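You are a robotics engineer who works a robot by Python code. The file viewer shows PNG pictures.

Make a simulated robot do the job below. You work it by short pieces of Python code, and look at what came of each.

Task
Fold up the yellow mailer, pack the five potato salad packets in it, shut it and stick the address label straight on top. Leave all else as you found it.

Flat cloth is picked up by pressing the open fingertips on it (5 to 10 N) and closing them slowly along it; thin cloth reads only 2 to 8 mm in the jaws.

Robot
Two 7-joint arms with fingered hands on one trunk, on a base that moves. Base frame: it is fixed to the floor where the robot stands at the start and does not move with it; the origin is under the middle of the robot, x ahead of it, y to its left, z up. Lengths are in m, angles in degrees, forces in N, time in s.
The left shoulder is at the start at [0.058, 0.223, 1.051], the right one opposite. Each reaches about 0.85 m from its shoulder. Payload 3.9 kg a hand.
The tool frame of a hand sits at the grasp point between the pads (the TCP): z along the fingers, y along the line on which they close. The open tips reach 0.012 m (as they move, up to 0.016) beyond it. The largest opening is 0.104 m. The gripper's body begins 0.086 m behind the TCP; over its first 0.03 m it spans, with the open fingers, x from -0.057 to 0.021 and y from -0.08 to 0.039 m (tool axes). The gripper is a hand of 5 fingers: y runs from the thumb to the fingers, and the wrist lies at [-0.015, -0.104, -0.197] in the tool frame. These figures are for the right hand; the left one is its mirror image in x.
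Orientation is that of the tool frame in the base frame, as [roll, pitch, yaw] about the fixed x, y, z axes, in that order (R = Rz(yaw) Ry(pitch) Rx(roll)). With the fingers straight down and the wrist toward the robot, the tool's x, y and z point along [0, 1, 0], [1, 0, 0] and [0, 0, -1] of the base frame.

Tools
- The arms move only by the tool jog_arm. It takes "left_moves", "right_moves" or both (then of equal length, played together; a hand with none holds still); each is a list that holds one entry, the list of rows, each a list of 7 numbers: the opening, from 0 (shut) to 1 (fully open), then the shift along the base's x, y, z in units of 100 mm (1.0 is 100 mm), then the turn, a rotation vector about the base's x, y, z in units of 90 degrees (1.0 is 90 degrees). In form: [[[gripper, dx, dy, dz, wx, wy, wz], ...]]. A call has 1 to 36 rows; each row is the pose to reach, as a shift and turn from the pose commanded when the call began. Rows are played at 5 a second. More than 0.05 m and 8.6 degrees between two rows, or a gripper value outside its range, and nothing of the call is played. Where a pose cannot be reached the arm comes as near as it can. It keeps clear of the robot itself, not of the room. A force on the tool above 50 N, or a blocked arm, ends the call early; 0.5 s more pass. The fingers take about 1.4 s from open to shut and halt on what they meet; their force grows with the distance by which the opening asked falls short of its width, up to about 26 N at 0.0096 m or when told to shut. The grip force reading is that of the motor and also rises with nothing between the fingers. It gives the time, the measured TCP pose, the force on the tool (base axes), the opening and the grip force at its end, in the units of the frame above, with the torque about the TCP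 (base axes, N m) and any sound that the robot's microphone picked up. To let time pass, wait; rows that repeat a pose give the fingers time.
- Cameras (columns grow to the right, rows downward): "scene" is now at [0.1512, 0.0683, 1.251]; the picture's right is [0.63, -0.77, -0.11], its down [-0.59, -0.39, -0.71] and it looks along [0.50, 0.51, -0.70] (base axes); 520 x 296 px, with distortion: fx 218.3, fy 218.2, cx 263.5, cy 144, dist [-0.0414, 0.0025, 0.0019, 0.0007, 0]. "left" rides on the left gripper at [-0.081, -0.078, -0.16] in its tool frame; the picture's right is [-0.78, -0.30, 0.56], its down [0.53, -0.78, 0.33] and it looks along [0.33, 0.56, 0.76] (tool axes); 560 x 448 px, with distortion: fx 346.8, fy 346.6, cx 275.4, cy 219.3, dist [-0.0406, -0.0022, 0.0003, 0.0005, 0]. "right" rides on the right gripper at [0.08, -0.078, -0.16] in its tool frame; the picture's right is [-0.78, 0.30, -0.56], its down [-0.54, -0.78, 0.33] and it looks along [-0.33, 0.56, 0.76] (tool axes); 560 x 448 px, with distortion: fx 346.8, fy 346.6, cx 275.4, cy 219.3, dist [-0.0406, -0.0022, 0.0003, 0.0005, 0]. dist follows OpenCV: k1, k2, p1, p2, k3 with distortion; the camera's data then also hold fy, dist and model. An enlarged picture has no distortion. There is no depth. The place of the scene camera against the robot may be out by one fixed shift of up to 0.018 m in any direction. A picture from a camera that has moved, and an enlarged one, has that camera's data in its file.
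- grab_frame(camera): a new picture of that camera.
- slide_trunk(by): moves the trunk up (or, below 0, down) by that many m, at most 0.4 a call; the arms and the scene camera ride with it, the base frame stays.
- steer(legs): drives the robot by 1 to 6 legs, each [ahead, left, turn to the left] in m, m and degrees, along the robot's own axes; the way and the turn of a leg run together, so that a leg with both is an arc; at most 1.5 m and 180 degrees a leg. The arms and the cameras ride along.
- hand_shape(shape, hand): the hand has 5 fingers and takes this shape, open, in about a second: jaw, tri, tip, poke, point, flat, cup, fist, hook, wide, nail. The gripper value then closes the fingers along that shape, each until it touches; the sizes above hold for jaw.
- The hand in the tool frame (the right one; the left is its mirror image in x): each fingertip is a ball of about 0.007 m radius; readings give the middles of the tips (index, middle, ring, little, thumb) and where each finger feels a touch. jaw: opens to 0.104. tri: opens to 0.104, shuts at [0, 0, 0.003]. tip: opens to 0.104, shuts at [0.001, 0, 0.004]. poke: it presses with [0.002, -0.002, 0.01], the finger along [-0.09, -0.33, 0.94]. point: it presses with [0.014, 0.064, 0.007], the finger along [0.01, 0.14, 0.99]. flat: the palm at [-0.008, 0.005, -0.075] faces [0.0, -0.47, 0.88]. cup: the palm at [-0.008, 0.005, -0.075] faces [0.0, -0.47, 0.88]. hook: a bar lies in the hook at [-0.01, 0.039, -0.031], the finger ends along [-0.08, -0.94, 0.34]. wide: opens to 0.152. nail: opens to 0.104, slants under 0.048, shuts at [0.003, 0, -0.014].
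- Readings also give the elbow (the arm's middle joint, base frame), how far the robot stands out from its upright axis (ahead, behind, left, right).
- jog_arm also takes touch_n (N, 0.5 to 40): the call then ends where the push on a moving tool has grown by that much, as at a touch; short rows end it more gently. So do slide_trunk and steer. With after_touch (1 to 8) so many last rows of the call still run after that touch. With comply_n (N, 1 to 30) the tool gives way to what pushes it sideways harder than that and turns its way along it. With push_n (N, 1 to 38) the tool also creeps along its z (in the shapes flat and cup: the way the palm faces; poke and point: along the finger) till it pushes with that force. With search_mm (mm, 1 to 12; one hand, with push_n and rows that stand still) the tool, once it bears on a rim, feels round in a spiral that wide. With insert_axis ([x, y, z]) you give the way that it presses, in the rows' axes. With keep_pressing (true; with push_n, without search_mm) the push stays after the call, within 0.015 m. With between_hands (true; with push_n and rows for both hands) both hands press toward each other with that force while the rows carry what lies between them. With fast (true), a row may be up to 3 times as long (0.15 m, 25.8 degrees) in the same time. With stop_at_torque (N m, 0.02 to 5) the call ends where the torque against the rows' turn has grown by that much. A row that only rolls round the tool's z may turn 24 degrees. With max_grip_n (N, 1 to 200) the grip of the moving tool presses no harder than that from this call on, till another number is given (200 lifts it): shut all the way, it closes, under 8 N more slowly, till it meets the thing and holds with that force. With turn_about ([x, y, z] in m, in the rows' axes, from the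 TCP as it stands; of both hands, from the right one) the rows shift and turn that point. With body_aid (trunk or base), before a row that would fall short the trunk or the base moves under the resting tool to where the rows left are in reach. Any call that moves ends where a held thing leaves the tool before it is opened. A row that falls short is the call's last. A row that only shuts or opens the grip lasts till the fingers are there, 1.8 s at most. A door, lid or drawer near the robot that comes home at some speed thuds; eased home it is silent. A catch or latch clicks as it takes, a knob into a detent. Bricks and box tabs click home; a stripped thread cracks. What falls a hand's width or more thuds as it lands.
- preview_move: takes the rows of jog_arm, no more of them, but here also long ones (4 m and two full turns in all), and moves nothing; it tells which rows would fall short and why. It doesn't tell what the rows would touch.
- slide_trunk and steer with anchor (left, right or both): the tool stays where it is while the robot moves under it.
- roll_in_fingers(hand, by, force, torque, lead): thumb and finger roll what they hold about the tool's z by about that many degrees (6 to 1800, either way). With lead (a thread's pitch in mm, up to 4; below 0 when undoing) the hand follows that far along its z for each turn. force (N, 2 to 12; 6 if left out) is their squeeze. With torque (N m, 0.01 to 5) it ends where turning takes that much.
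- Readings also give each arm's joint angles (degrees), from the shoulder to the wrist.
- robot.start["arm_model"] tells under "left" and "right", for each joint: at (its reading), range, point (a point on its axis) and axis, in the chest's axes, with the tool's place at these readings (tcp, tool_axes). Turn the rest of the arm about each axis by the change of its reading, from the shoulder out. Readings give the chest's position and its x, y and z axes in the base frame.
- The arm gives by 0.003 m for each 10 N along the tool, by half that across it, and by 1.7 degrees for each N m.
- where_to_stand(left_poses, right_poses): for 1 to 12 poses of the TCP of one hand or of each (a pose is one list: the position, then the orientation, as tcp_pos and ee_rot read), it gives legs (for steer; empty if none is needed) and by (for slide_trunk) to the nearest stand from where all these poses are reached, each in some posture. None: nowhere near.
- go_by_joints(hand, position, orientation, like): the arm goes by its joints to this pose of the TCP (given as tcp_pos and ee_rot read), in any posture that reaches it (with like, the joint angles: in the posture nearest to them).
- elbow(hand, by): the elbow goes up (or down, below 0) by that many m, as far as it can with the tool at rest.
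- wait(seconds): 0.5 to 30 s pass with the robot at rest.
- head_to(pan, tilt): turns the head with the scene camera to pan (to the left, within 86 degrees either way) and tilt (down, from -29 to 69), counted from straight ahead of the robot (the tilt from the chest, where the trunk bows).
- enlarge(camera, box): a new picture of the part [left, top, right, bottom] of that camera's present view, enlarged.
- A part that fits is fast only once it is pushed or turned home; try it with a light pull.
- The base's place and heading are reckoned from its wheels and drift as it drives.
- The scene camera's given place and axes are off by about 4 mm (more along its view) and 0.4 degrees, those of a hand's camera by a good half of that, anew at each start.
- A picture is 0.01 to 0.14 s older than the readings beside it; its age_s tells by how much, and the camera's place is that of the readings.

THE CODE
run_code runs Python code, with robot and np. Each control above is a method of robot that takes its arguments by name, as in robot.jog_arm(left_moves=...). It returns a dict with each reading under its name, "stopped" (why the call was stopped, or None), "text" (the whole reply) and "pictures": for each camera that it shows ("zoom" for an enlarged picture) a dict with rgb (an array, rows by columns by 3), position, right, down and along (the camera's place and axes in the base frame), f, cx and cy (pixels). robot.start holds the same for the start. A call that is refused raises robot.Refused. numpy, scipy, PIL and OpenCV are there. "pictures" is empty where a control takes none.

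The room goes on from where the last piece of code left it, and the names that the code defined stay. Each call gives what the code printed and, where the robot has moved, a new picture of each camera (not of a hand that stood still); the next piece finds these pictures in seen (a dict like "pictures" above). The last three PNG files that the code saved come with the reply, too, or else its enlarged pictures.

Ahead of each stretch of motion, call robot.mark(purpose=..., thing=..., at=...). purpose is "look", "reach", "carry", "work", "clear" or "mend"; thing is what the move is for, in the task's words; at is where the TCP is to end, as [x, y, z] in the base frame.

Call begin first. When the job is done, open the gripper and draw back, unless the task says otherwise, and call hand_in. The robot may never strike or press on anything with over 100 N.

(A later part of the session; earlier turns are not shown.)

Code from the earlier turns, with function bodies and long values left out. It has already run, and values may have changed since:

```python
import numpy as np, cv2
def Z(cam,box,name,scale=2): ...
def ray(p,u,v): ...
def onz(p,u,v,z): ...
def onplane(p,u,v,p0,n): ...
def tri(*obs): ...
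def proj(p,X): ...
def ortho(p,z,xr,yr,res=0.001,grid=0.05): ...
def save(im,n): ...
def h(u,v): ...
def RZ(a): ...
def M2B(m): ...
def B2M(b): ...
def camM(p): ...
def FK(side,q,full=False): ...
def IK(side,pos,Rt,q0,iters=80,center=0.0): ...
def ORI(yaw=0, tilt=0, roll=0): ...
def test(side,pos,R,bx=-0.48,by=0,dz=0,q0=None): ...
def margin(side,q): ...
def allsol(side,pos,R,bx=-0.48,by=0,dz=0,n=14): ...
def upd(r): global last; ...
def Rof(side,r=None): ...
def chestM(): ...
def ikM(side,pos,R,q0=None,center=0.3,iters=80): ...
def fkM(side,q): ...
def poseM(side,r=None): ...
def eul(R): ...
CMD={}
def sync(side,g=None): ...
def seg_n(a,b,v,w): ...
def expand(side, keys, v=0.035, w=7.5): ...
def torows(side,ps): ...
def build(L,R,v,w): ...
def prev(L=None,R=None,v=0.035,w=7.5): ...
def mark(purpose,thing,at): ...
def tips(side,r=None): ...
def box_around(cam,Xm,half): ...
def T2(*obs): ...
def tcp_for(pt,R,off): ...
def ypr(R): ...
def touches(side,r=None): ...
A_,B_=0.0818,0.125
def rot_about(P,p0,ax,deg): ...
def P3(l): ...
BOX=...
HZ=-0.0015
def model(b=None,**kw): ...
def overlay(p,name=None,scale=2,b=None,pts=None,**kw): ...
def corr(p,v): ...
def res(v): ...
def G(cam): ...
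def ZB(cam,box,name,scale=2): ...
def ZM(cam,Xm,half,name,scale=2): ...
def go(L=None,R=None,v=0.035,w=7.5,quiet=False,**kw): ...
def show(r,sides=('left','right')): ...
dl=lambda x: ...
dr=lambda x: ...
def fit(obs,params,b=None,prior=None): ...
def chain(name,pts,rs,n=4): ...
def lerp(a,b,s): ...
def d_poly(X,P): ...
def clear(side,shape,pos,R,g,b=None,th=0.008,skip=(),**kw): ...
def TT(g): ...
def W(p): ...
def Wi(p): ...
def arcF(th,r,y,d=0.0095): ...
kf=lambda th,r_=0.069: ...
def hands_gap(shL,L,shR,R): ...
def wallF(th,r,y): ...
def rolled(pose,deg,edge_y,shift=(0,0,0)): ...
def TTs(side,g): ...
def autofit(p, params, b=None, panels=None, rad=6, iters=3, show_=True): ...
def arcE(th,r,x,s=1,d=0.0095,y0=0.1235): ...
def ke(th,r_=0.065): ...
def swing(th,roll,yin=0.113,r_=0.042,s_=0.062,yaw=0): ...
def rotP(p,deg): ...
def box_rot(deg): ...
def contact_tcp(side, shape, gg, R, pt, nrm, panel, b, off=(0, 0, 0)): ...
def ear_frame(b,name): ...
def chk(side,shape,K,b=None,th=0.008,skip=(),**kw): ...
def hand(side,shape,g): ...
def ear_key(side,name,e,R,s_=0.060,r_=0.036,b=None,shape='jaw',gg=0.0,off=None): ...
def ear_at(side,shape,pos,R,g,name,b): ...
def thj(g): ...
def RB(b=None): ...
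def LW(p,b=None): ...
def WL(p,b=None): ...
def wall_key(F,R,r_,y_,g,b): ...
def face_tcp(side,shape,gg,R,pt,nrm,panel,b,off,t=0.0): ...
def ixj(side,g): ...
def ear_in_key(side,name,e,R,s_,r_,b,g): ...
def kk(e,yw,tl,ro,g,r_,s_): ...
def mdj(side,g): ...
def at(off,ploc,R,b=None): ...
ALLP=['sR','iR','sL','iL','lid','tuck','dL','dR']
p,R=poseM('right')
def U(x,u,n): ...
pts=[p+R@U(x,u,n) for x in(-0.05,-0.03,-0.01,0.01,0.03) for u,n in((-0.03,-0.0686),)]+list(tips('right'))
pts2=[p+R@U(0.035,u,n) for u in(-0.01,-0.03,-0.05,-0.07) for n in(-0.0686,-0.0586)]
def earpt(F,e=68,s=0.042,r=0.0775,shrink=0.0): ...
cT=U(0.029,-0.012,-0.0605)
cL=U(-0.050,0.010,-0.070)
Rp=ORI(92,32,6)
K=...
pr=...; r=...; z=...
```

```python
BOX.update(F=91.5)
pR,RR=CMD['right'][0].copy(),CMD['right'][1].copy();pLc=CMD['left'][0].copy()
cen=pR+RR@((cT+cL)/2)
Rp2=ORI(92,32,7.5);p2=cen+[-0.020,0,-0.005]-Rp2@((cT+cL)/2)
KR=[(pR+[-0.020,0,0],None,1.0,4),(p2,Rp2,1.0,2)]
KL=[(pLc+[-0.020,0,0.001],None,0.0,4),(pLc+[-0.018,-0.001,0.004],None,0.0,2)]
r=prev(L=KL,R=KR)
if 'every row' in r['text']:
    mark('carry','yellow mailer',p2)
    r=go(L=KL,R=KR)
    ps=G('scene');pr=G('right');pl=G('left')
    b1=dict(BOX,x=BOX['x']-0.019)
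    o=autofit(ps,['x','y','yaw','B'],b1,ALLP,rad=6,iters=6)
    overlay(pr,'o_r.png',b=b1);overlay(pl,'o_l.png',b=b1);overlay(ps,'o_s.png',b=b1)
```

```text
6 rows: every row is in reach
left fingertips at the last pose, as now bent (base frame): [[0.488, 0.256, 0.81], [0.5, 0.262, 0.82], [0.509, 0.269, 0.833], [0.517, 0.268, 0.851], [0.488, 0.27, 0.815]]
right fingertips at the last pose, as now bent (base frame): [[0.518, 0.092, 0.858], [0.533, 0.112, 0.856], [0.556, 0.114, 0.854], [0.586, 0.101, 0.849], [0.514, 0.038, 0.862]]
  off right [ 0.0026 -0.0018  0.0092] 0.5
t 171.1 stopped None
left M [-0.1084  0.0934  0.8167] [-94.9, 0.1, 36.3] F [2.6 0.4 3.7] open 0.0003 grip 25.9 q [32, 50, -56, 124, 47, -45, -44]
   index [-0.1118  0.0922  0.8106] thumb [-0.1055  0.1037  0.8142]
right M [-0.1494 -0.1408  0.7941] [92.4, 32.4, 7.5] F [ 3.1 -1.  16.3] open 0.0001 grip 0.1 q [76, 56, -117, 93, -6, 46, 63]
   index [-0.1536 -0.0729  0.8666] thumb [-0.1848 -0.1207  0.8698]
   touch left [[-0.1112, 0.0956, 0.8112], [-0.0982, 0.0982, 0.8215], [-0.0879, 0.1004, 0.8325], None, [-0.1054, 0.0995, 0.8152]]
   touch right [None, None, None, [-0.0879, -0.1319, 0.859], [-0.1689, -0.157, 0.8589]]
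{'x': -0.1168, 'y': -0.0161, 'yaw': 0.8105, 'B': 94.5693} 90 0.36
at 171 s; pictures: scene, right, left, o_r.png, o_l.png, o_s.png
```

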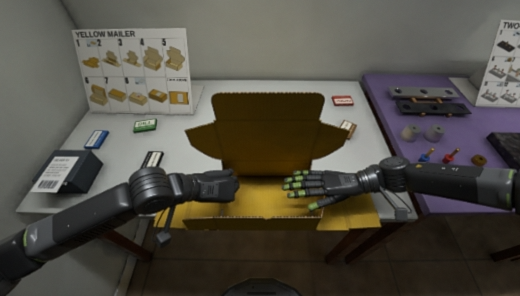

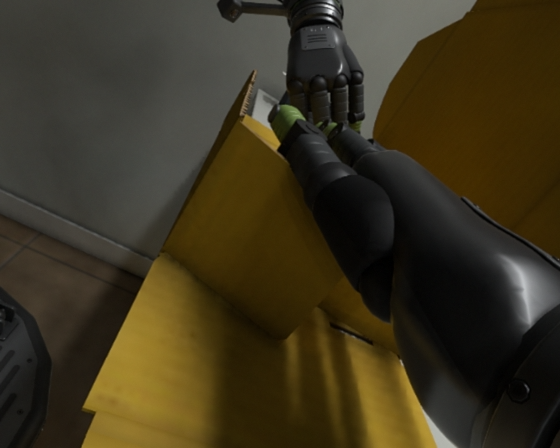

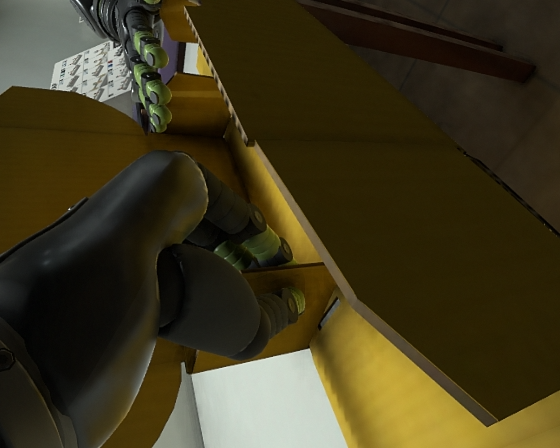

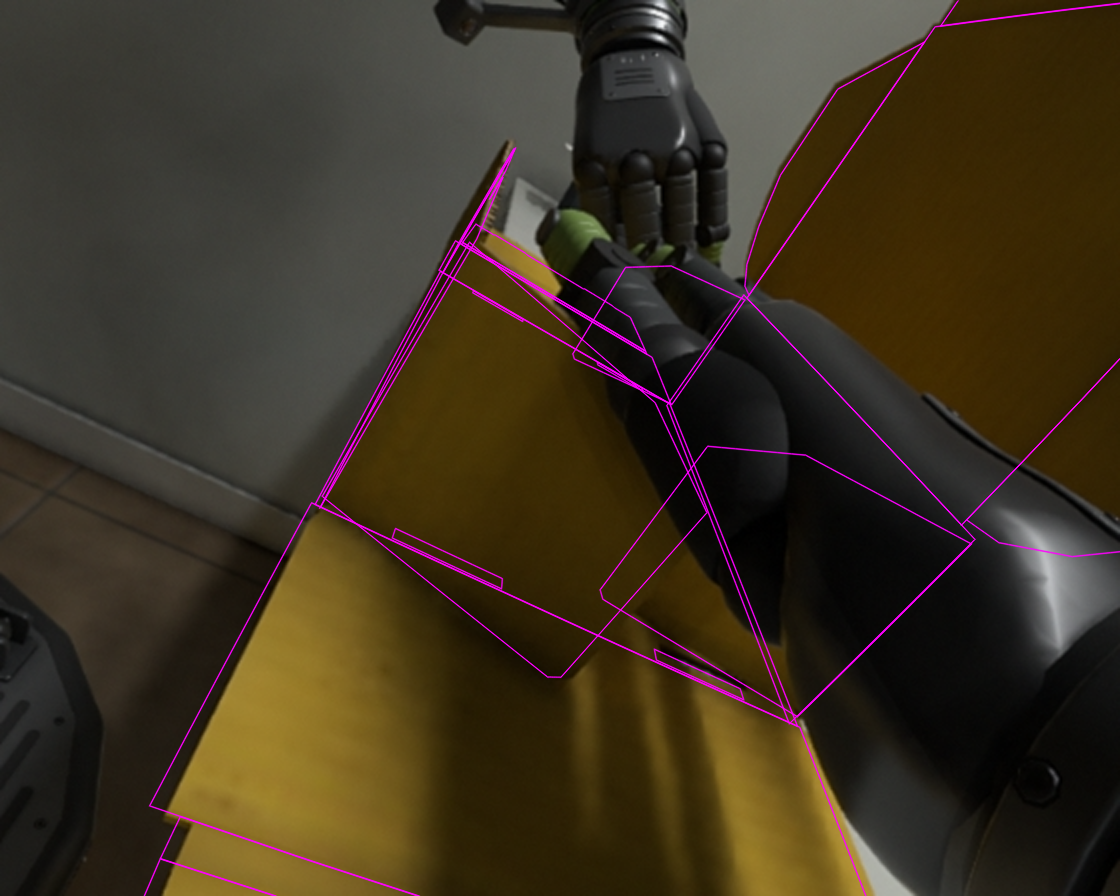

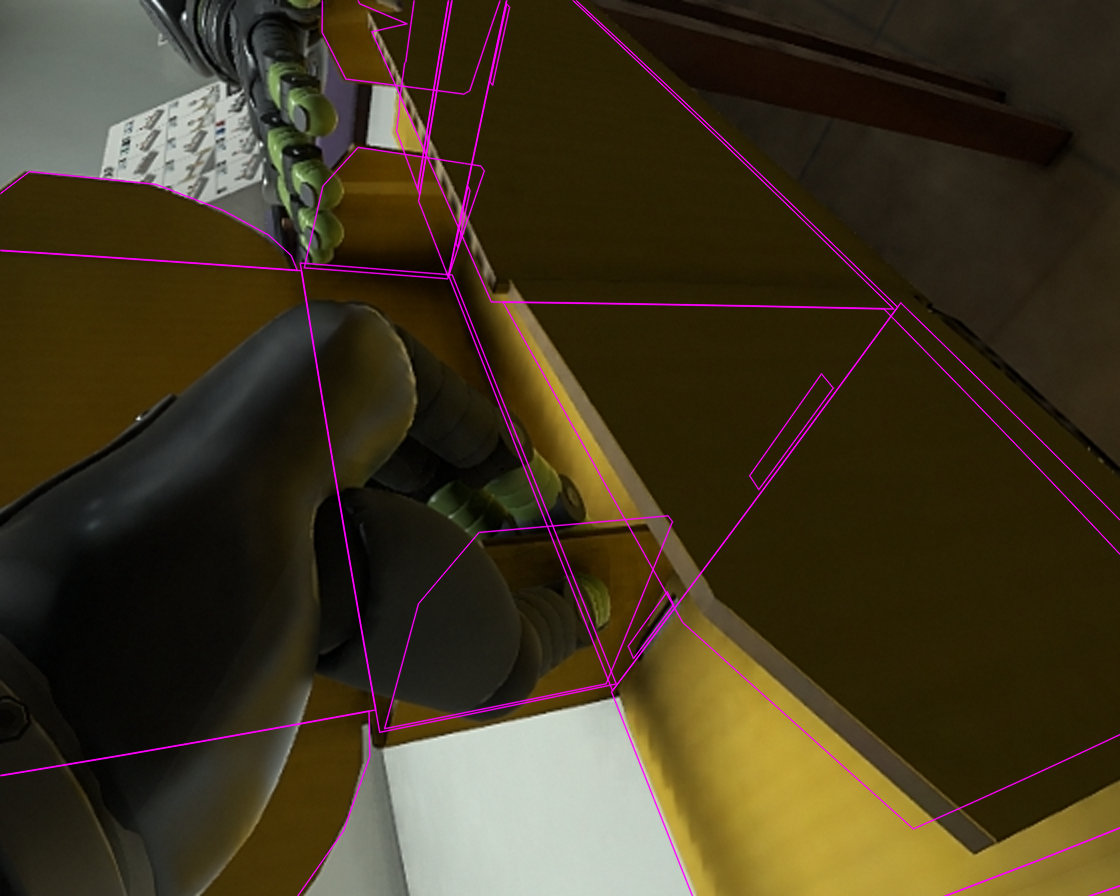

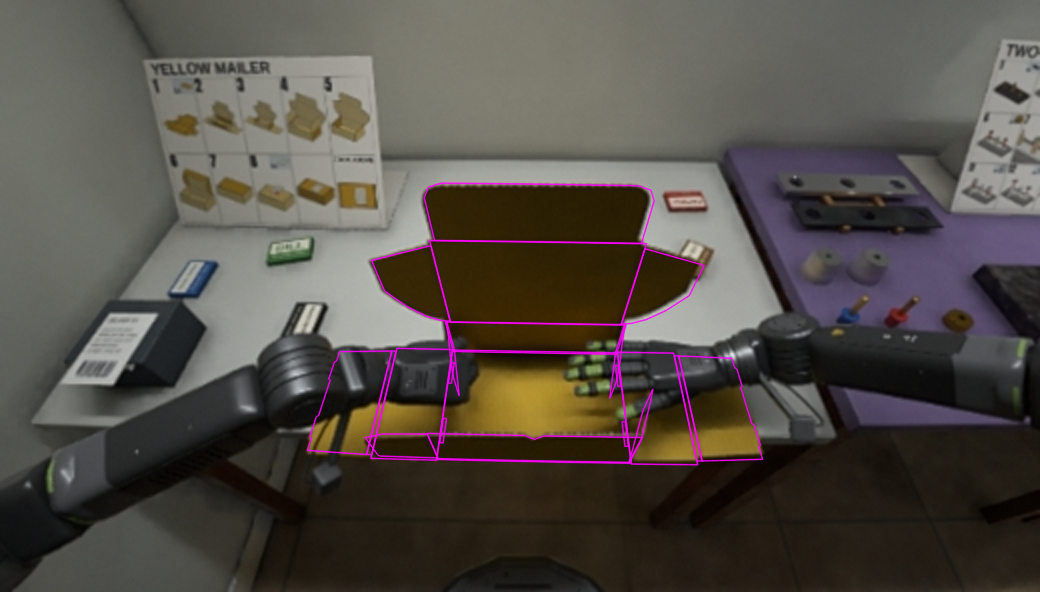

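```python
obs=[(pr,(320,510),'bottom',2),(pr,(165,818),'sR',2),(pr,(802,718),'bottom',1),(pr,(662,648),'slotBR',0),(pr,(835,83),'dL',5),(pr,(932,25),'lid',1),(pr,(563,680),'eFR',2),(pl,(677,594),'slotBL',0),(pl,(620,697),'bottom',0),(pl,(500,290),'front',1),(pl,(975,853),'eFL',3),(pl,(28,172),'dR',5),(pl,(935,310),'bottom',3)]
o=fit(obs,['x','y','yaw','F','eFR','B','eFL','lid'],b=b1)
BOX.update(o);overlay(pl,'o_l.png')
def hand_flat_pts():
    S=[]
    tp=[(0.0108,0.0959,-0.0241),(-0.0112,0.1059,-0.0189),(-0.033,0.0977,-0.0235),(-0.054,0.073,-0.0337)]
    MC=[(0.008,0.028,-0.080),(-0.011,0.029,-0.083),(-0.029,0.026,-0.086),(-0.046,0.020,-0.090)]
    for k in range(4): S+=chain(['ix','m','r','l'][k],[tp[k],tuple((np.array(tp[k])+MC[k])/2+[0,0.002,-0.003]),MC[k]],[.007,.0085,.010])
    S+=chain('th',[(0.0415,0.0576,-0.0473),tuple(U(0.034,0.005,-0.071)),tuple(U(0.025,-0.03,-0.073)),tuple(U(0.015,-0.07,-0.078))],[.008,.009,.012,.015])
    for x in(0.006,-0.016,-0.040): S+=chain('palm',[(x,.018,-.090),(x*0.7-.005,-.045,-.128)],[.017,.024],4)
    S+=chain('wrist',[(-.015,-.055,-.133),(-.015,-.104,-.197)],[.034,.048],3)
    S+=chain('cam',[(.081,-.080,-.163),(.03,-.095,-.18)],[.026,.010],3)
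    return S
_hand1=hand
def hand(side,shape,g):
    if shape!='flat': return _hand1(side,shape,g)
    S=hand_flat_pts();m=np.array([1 if side=='right' else -1,1,1])
    return [n for n,p,r in S],np.array([p*m for n,p,r in S]),np.array([r for n,p,r in S])
RH=(*poseM('right'),1.0)
FL=[]
for e,yw,tl,r_,s_,g in [(-8,-46,28,0.052,0.058,0.85),(12,-46,27,0.052,0.058,0.85),(33,-48,26,0.052,0.058,0.85),(54,-52,25,0.052,0.059,0.85),(75,-57,24,0.052,0.060,0.82),(96,-63,23,0.052,0.061,0.78),(116,-69,22,0.052,0.062,0.72),(135,-75,21,0.052,0.063,0.66),(152,-80,20,0.052,0.063,0.6)]:
    k,who,b=ear_key('left','eFL',e,ORI(yw,tl),s_=s_,r_=r_,b=BOX,gg=g,off=thj(g));FL.append(k)
    print(e,k[0].round(4),who,clear('left','jaw',k[0],k[1],g,b=b,th=0.012),hands_gap('jaw',k[:3],'flat',RH))
p0=poseM('left')[0]
K=[(p0+[-0.002,0.0,0.004],None,0.25,2),(p0+[-0.022,0.008,0.036],ORI(-88,6,30),0.5,1),(p0+[-0.045,0.025,0.066],ORI(-76,13,20),0.7,2),(FL[0][0]+[0.012,0.004,0.04],ORI(-56,23,6),0.85,3),(FL[0][0]+[-0.004,0,0.016],ORI(-49,27,1),0.85,1)]+FL
for p,R,g in expand('left',K[:6]): print(WL(p).round(3),round(g,2),clear('left','jaw',p,R,g,th=0.012))
r=prev(L=K)
```

```text
{'x': -0.1296, 'y': -0.0129, 'yaw': 0.6547, 'F': 90.5559, 'eFR': 63.7347, 'B': 95.6069, 'eFL': -0.3092, 'lid': -5.6943} res [  1.   -4.7   4.1 -11.2  -3.5  -1.8  -3.5  -3.9  -2.9   1.1  -2.4   0.2
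  -1.2  -0.7  -0.5   2.6  -0.    2.    0.7   0.3  -2.3  -5.2   0.3   3.5
 -10.6  -2.7]
-8 [-0.1993  0.1339  0.8627] thtip {'eFL': ('thtip', 2)} ('ixtip', 'mtip', 149)
12 [-0.1787  0.1362  0.8617] thtip {'eFL': ('thtip', 2)} ('ixtip', 'mtip', 147)
33 [-0.1587  0.13    0.8607] thtip {'eFL': ('thtip', 2)} ('ixtip', 'mtip', 138)
54 [-0.1423  0.1163  0.8597] thtip {'eFL': ('thtip', 2)} ('ixtip', 'mtip', 123)
75 [-0.1327  0.0972  0.8582] thtip {'lid': ('ltip', 10), 'eFL': ('thtip', 2)} ('ixtip', 'mtip', 104)
96 [-0.1312  0.0741  0.8566] thtip {'lid': ('ltip', 10), 'eFL': ('thtip', 1)} ('ixtip', 'mtip', 80)
116 [-0.1378  0.0534  0.8547] thtip {'eFL': ('thtip', 2)} ('ixtip', 'mtip', 59)
135 [-0.1511  0.0352  0.853 ] thtip {'eFL': ('thtip', 2)} ('ixtip', 'mtip', 45)
152 [-0.1684  0.0234  0.8515] thtip {'eFL': ('thtip', 1)} ('mtip', 'mtip', 40)
[0.021 0.105 0.036] 0.12 {'eBL': ('thtip', 1)}
[0.02  0.106 0.038] 0.25 {'eBL': ('thtip', 8)}
[0.    0.114 0.07 ] 0.5 {}
[-0.011  0.123  0.085] 0.6 {}
[-0.022  0.132  0.1  ] 0.7 {}
[-0.034  0.138  0.106] 0.75 {}
[-0.045  0.145  0.113] 0.8 {}
[-0.056  0.151  0.12 ] 0.85 {}
[-0.072  0.148  0.096] 0.85 {}
[-0.068  0.148  0.08 ] 0.85 {'eFL': ('thtip', 10)}
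18 rows: every row is in reach
left fingertips at the last pose, as now bent (base frame): [[0.462, 0.166, 0.848], [0.475, 0.179, 0.847], [0.486, 0.19, 0.85], [0.499, 0.199, 0.862], [0.46, 0.18, 0.845]]
at 171 s; pictures: scene, o_l.png
```

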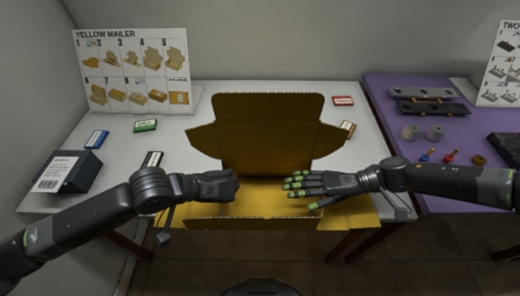

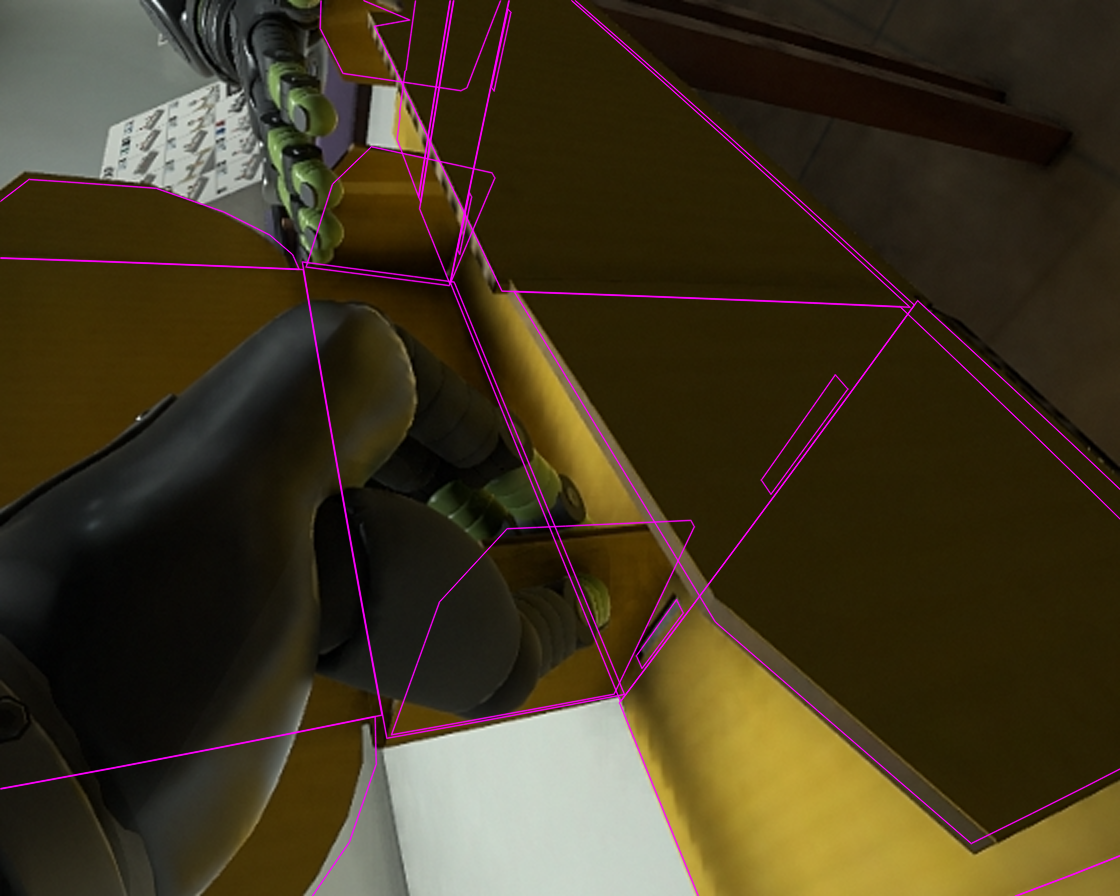

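```python
BOX.update(B=92,lid=0,F=91,eFL=0)
K=[(p0+[-0.002,0.0,0.004],None,0.28,2),(p0+[-0.022,0.008,0.036],ORI(-88,6,30),0.55,2),(p0+[-0.045,0.025,0.066],ORI(-76,13,20),0.8,2),(FL[0][0]+[0.012,0.004,0.04],ORI(-56,23,6),0.85,4),(FL[0][0]+[-0.004,0,0.016],ORI(-49,27,1),0.85,2)]+FL
r=prev(L=K)
mark('work','left front ear of the yellow mailer',FL[-1][0])
r=go(L=K);print(r['right_contact_force'])
ps=G('scene');pr=G('right');pl=G('left')
overlay(pr,'o_r.png',eFL=150);overlay(pl,'o_l.png',eFL=150);overlay(ps,'o_s.png',eFL=150)
```

```text
21 rows: every row is in reach
left fingertips at the last pose, as now bent (base frame): [[0.462, 0.166, 0.848], [0.475, 0.179, 0.847], [0.486, 0.19, 0.85], [0.499, 0.199, 0.862], [0.46, 0.18, 0.845]]
  off left [ 0.0003 -0.0022 -0.001 ] 0.9
t 175.8 stopped None
left M [-0.1681  0.0211  0.8505] [-80.6, 19.9, -0.7] F [ 0.5  0.2 -0.7] open 0.069 grip 0.1 q [41, 47, -61, 121, 77, -43, -26]
   index [-0.1677 -0.0169  0.8595] thumb [-0.1752  0.0679  0.8327]
   touch left [None, None, None, None, [-0.1812, 0.0644, 0.8327]]
   touch right [None, None, None, [-0.0901, -0.1297, 0.8584], [-0.1689, -0.1547, 0.8595]]
[1.2, -1.6, 19.2]
at 177 s; pictures: scene, left, o_r.png, o_l.png, o_s.png
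```

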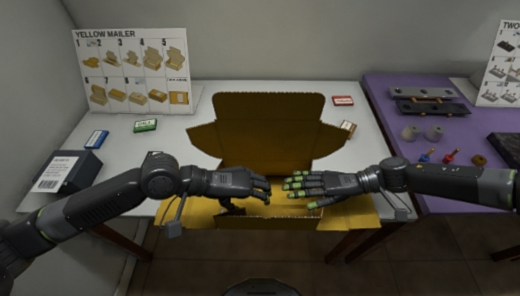

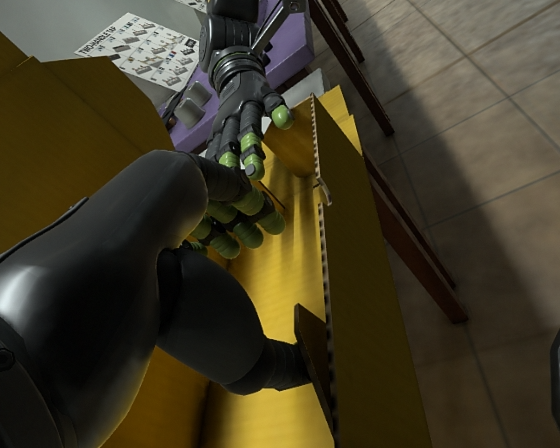

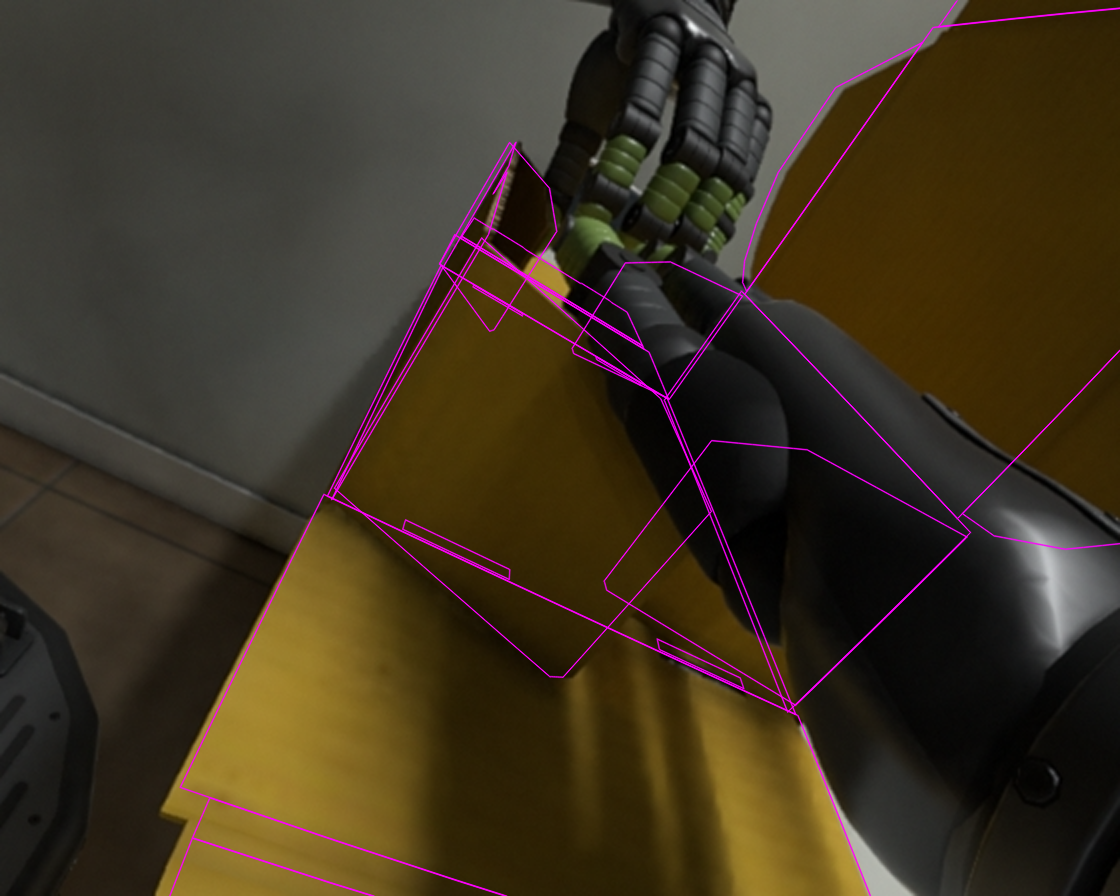

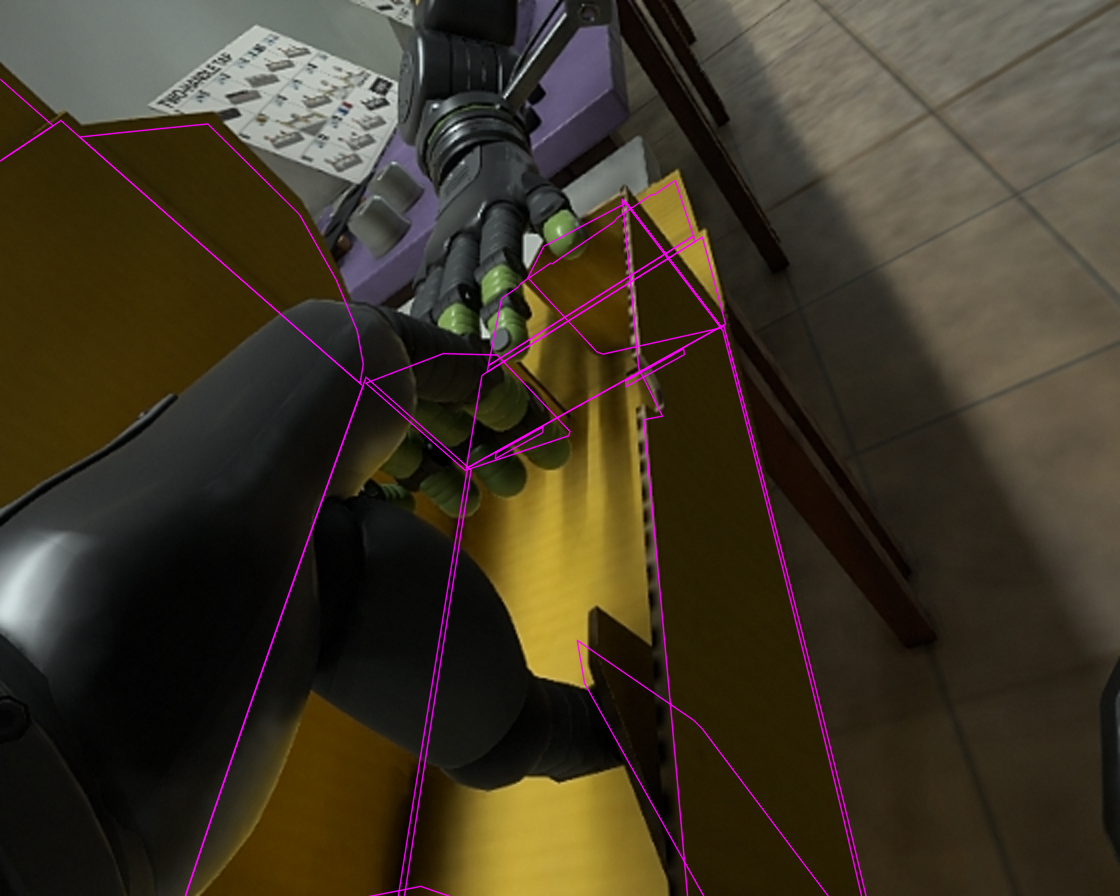

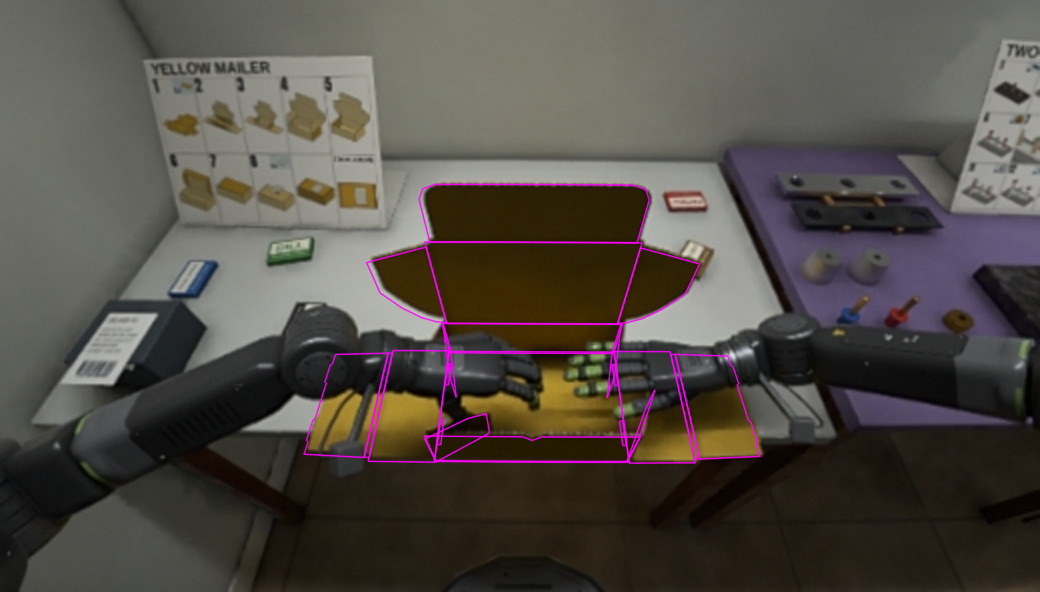

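```python
BOX.update(x=-0.1285,y=-0.016,yaw=0.3,B=91.3,eFL=155)
z=ZM('scene',[-0.11,0.10,0.83],45,'z1.png');overlay(z,'z2.png')
z2=ZB('right',[240,60,420,204],'z3.png')
```

```text
at 177 s; pictures: z1.png, z2.png, z3.png
```

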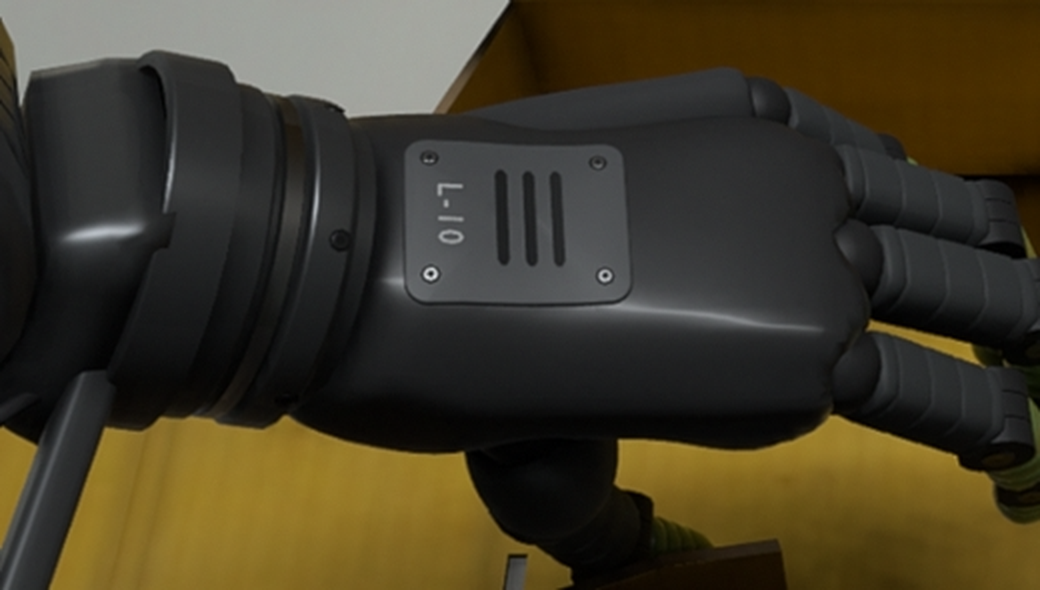

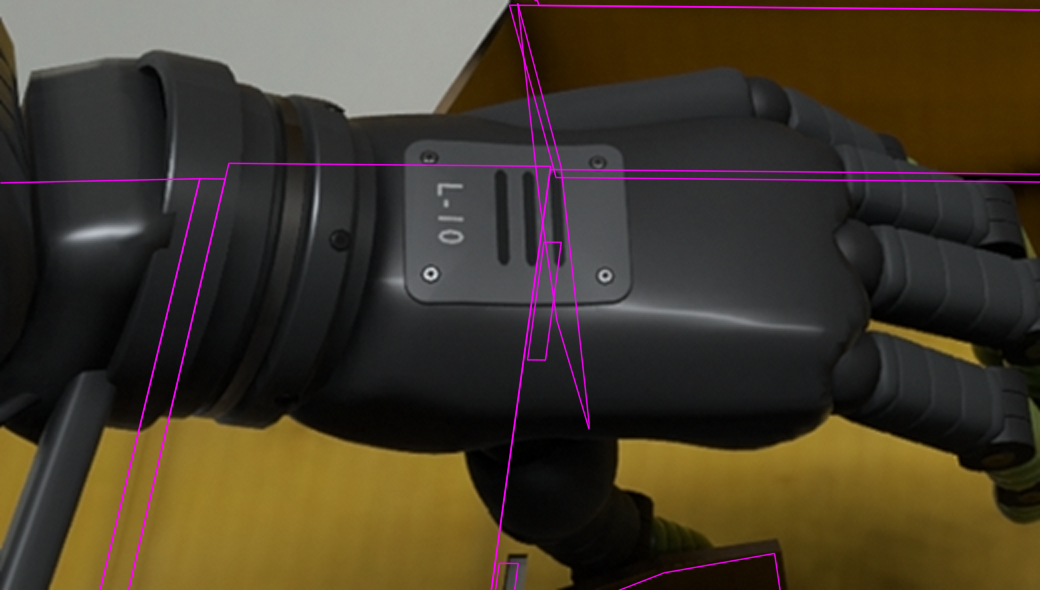

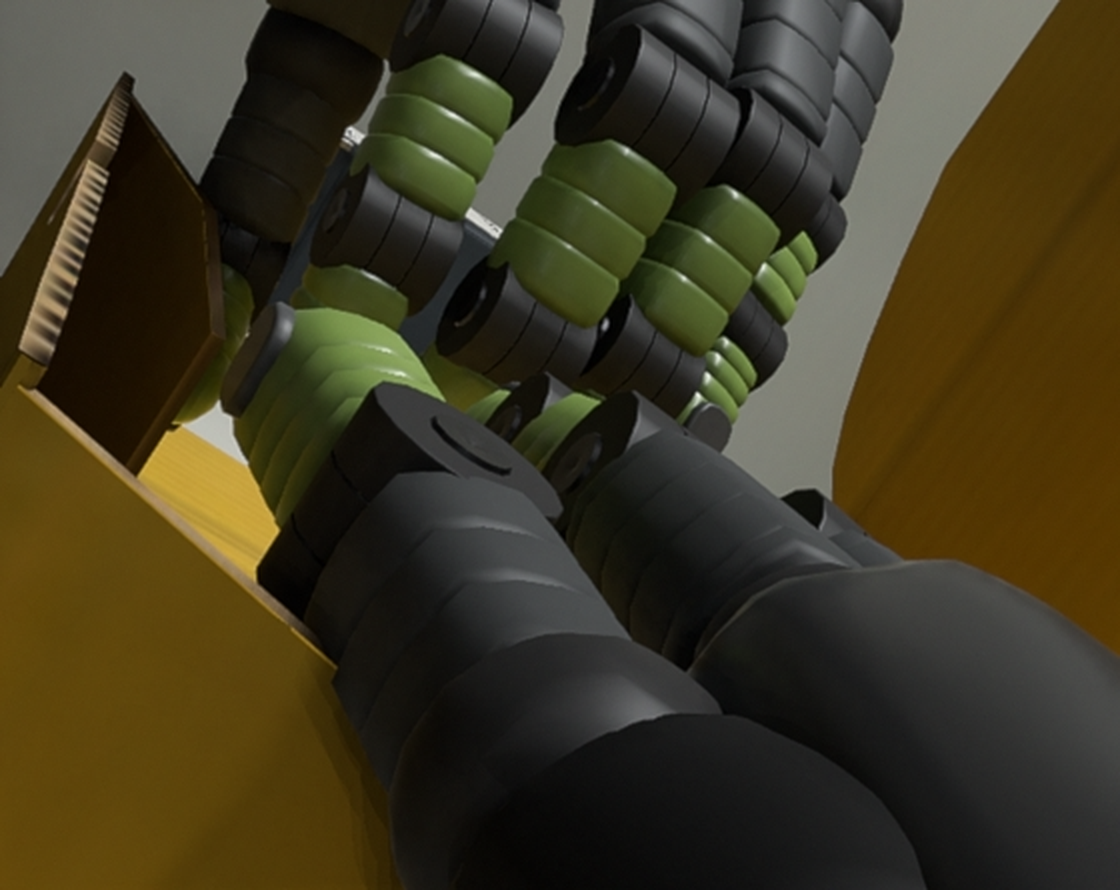

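```python
best=min(range(40,90),key=lambda e:(lambda a,b_:abs(np.cross(b_-a,np.array(h(440,108))-a))/np.linalg.norm(b_-a))(proj(z,model(eBL=e)['eBL'][5])[0],proj(z,model(eBL=e)['eBL'][4])[0]));print(best)
BOX.update(eBL=best,eFL=88)
def kf(e,yw,tl,ro,g,r_=0.05,s_=0.063): return ear_key('left','eFL',e,ORI(yw,tl,ro),s_=s_,r_=r_,b=BOX,gg=g,off=thj(g))
def kb(e,yw,tl,ro,g,r_=0.048,s_=0.064): return ear_key('left','eBL',e,ORI(yw,tl,ro),s_=s_,r_=r_,b=BOX,gg=g,off=thj(g))
RH=(*poseM('right'),1.0)
KK=[kf(130,-82,18,7,0.66),kf(105,-84,16,14,0.74),kf(80,-86,15,20,0.82)]
Ra=ORI(-88,14,27);Rb=ORI(-90,14,33)
KK+=[((at(thj(0.88),(-0.012,0.172,0.048),Ra),Ra,0.88,1),'',BOX),((at(thj(0.9),(0.012,0.186,0.047),Rb),Rb,0.9,1),'',BOX)]
KK+=[kb(best-3,-92,14,38,0.9),kb(75,-92,13,39,0.82),kb(97,-91,12,41,0.72),kb(119,-90,11,43,0.6),kb(140,-90,10,46,0.48),kb(158,-90,9,48,0.38)]
for k,who,b in KK: print(WL(k[0]+k[1]@thj(k[2])).round(3),who,clear('left','jaw',k[0],k[1],k[2],b=b,th=0.012),hands_gap('jaw',k[:3],'flat',RH))
K=[k for k,_,_ in KK]
r=prev(L=K)
```

```text
62
[-0.027  0.09   0.05 ] thtip {'eFL': ('thtip', 2)} ('mtip', 'mtip', 41)
[-0.018  0.116  0.05 ] thtip {'eFL': ('thtip', 2)} ('mtip', 'mtip', 57)
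[-0.02   0.143  0.05 ] thtip {'eFL': ('thtip', 2)} ('mtip', 'mtip', 76)
[-0.012  0.172  0.048]  {} ('mtip', 'mtip', 98)
[0.012 0.186 0.047]  {} ('mtip', 'mtip', 110)
[0.033 0.169 0.048] th1 {'eBL': ('th1', 2)} ('ixtip', 'mtip', 96)
[0.022 0.15  0.048] th0 {'eBL': ('th0', 2)} ('mtip', 'mtip', 84)
[0.016 0.125 0.048] thtip {'eFL': ('th1', -2), 'eBL': ('thtip', 2)} ('m0', 'mtip', 68)
[0.02  0.1   0.048] thtip {'eFL': ('th2', 5), 'eBL': ('thtip', 2)} ('m1', 'mtip', 54)
[0.033 0.08  0.048] thtip {'eBL': ('thtip', 2)} ('ix2', 'mtip', 43)
[0.048 0.068 0.048] thtip {'back': ('rtip', 12), 'eBL': ('thtip', 2)} ('ix2', 'mtip', 38)
11 rows: every row is in reach
left fingertips at the last pose, as now bent (base frame): [[0.55, 0.174, 0.833], [0.56, 0.178, 0.846], [0.568, 0.182, 0.86], [0.569, 0.182, 0.88], [0.527, 0.248, 0.83]]
at 177 s; pictures: scene
```

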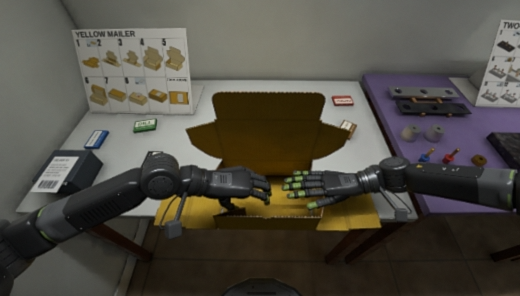

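```python
KK=[kf(130,-82,18,5,0.68),kf(105,-84,16,10,0.78),kf(80,-86,15,15,0.86)]
Ra=ORI(-88,14,20);Rb=ORI(-90,14,24)
KK+=[((at(thj(0.9),(-0.012,0.171,0.051),Ra),Ra,0.9,1),'',BOX),((at(thj(0.9),(0.012,0.182,0.052),Rb),Rb,0.9,1),'',BOX),kb(54,-91,14,26,0.9,r_=0.053)]
for k,who,b in KK: print(WL(k[0]+k[1]@thj(k[2])).round(3),who,clear('left','jaw',k[0],k[1],k[2],b=dict(b,eBL=62),th=0.012))
K=[k for k,_,_ in KK]
r=prev(L=K)
if 'every row' in r['text']:
    mark('reach','left back ear of the yellow mailer',K[-1][0])
    r=go(L=K)
    ps=G('scene');pl=G('left')
    overlay(pl,'o_l.png');z=ZM('scene',[-0.14,0.10,0.83],45,'z1.png');overlay(z,'z1.png')
```

```text
[-0.027  0.09   0.05 ] thtip {'eFL': ('thtip', 2)}
[-0.018  0.116  0.05 ] thtip {'eFL': ('thtip', 2)}
[-0.02   0.143  0.05 ] thtip {'eFL': ('thtip', 2)}
[-0.012  0.171  0.051]  {}
[0.012 0.182 0.052]  {}
[0.036 0.171 0.053] th0 {'eBL': ('th0', 11)}
6 rows: every row is in reach
left fingertips at the last pose, as now bent (base frame): [[0.5, 0.238, 0.852], [0.514, 0.244, 0.86], [0.526, 0.249, 0.87], [0.533, 0.254, 0.888], [0.479, 0.312, 0.839]]
  off left [-0.0017  0.0043  0.0021] 0.3
t 178.4 stopped None
left M [-0.1026  0.1082  0.8522] [-90.9, 14.1, 26.3] F [ 1.  -0.8  0.6] open 0.096 grip 0.0 q [42, 57, -59, 118, 86, -38, -63]
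   index [-0.1132  0.0547  0.858 ] thumb [-0.0947  0.1596  0.8376]
   touch right [None, None, None, [-0.0884, -0.1274, 0.8669], [-0.1708, -0.1539, 0.8593]]
at 179 s; pictures: scene, left, o_l.png, z1.png
```

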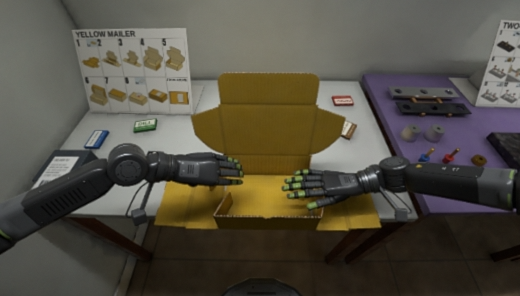

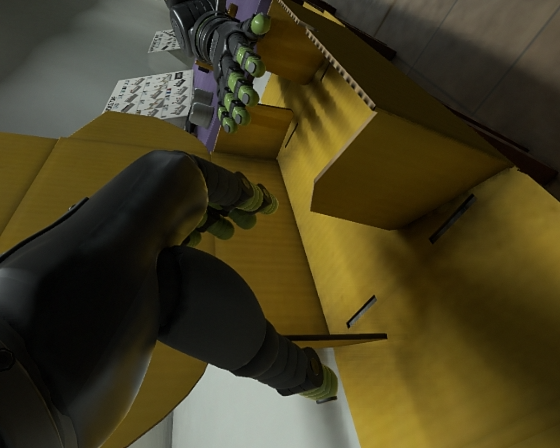

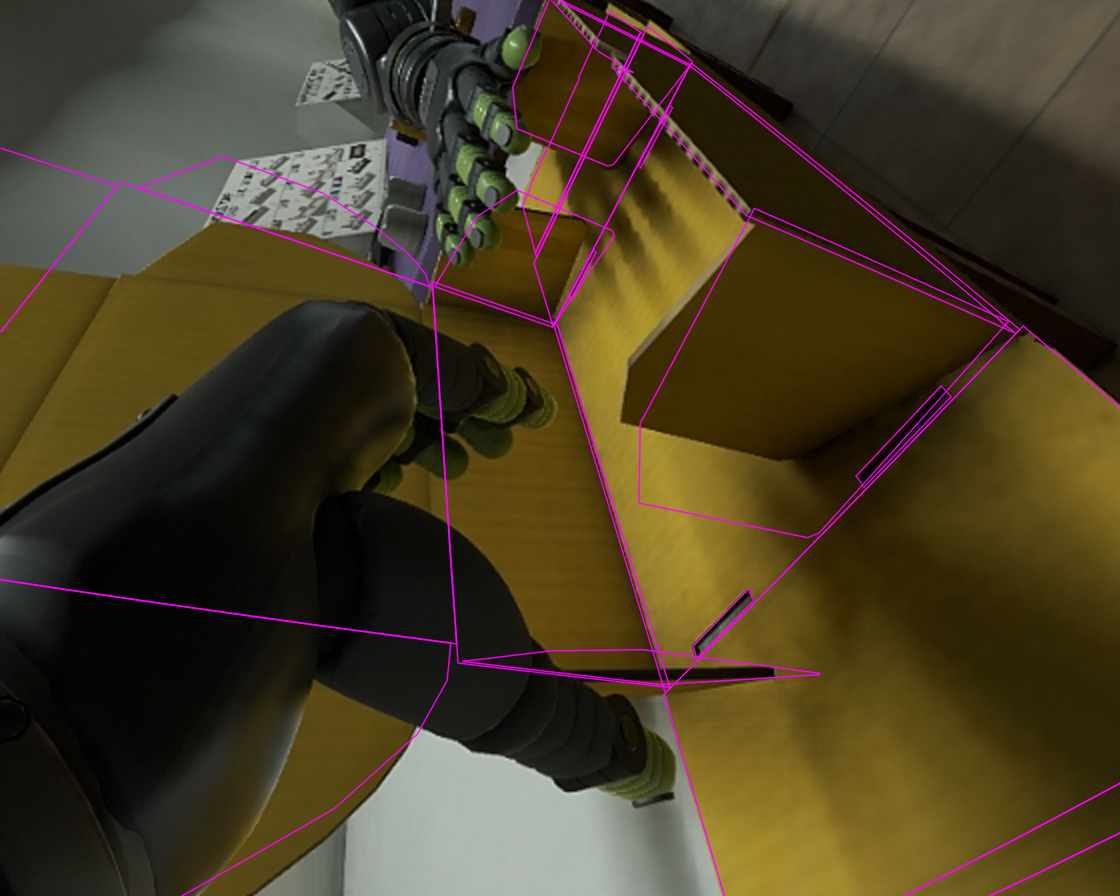

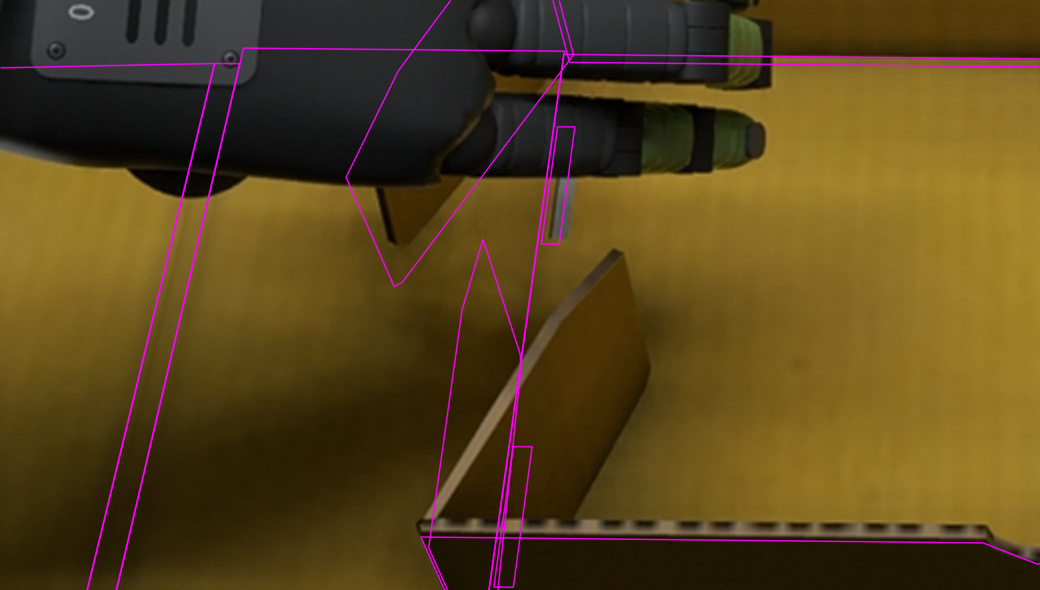

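```python
r=upd(robot.wait(seconds=0.5));show(r)
p,R=poseM('right');print(((tips('right')-p)@R).round(4));print(r['text'][:1500])
ps=G('scene');pl=G('left');pr=G('right')
o=autofit(ps,['B','lid'],dict(BOX,B=76),['lid','tuck','dL','dR'],rad=8,iters=6)
o=fit([(pl,(120,275),'lid',2),(pl,(218,222),'dR',5),(pl,(773,675),'eBL',1),(pl,(622,421),'eFL',3),(pl,(782,460),'eFL',2),(pl,(750,218),'front',1),(pl,(586,218),'eBR',1),(pl,(420,303),'back',2)],['B','lid','eBL','eFL','F','eBR'],b=dict(BOX,B=76,eFL=110))
overlay(pl,'o_l.png',**o);z=ZM('scene',[-0.11,-0.13,0.85],45,'z1.png');overlay(z,'z1.png',**o);z2=ZB('left',[190,10,340,170],'z2.png')
```

```text
t 179.2 stopped None
left M [-0.1033  0.1081  0.8524] [-90.8, 14.1, 26.3] F [0.2 0.1 0.3] open 0.0959 grip 0.1 q [42, 57, -59, 118, 86, -38, -63]
   index [-0.1146  0.0554  0.8569] thumb [-0.0954  0.1595  0.8378]
right M [-0.1509 -0.1389  0.7944] [92.8, 32.3, 6.4] F [-1.7 -0.2 20.2] open 0.0001 grip 0.1 q [76, 56, -117, 94, -6, 46, 62]
   index [-0.1569 -0.0709  0.8668] thumb [-0.1853 -0.1177  0.8691]
   touch right [None, None, None, [-0.0884, -0.1289, 0.8636], [-0.1696, -0.1559, 0.8594]]
  > left_mean force: [0.17, -0.32, -0.09]
  > right_mean force: [-0.01, -0.37, 19.84]
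[[ 0.0108  0.0959 -0.0241]
 [-0.0112  0.1059 -0.0189]
 [-0.033   0.0977 -0.0235]
 [-0.0545  0.0756 -0.0378]
 [ 0.0415  0.057  -0.0474]]
time: 179.2
left_tcp_pos: [0.49, 0.2762, 0.8524]
left_ee_rot: [165.9, -26.3, 24.4]
left_contact_force: [0.1, 0.2, 0.3]
left_mean force: [0.17, -0.32, -0.09]
left_moment: [0.01, 0.04, 0.01]
left_opening: 0.0959
left_grasp_force: 0.1
left_shape: jaw
left_fingertips: [[-0.0075, 0.0534, 0.0044], [0.0105, 0.0535, 0.004], [0.0281, 0.0544, 0.0002], [0.0415, 0.0525, -0.0159], [-0.0001, -0.0539, 0.0032]]
left_joint angles: [41.8, 57.4, -58.7, 118.3, 86.2, -37.9, -62.8]
left_elbow: [0.0995, 0.5159, 1.0199]
right_tcp_pos: [0.5523, 0.0325, 0.7944]
right_ee_rot: [147.7, -6.4, -152.0]
right_contact_force: [-1.5, -0.9, 20.2]
right_mean force: [-0.01, -0.37, 19.84]
right_moment: [0.26, -0.49, 0.16]
right_opening: 0.0001
right_grasp_force: 0.1
right_shape: flat
right_fingertips: [[0.0108, 0.0959, -0.0241], [-0.0112, 0.1059, -0.0189], [-0.033, 0.0977, -0.0235], [-0.0545, 0.0756, -0.0378], [0.0415, 0.057, -0.0474]]
right_touch: [-, -, -, [-0.0548, 0.0464, -0.0603], [0.0266, 0.0198, -0.0613]]
right_joint angles: [76.3, 56.1, -116.6, 94.0, -6.3, 45.9, 62.2]
right_elbow: [0.5716, -0.3383, 1.0976]
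trunk travel left (down, up): [-0.275, 0.116]
robot x, y, heading: [0.1702, 0.0073, 25.8]
stands out: [0.443, 0.381, 0.566, 0.56]
chest position: [0.1582, -0.0001, 1.1625]
chest axes: [[0.9006, 0.4321, -0.0473], [-0.4326, 0.9016, -0.0003], [0.0425, 0.0207, 0.9989]]
head pan, tilt: [0.1, 48.0]
{'B': 74.0133, 'lid': 11.008} 88 0.27
{'B': 78.9403, 'lid': 0.7421, 'eBL': 62.2434, 'eFL': 109.5382, 'F': 90.9253, 'eBR': 93.1249} res [ 0.4 -1.  -0.4  1.4  1.6 -0.2  0.1 -0.2 -1.6  0.5 -1.8 -0.4 -0.6  0.2
  2.4  2.5]
at 180 s; pictures: scene, o_l.png, z1.png, z2.png
```

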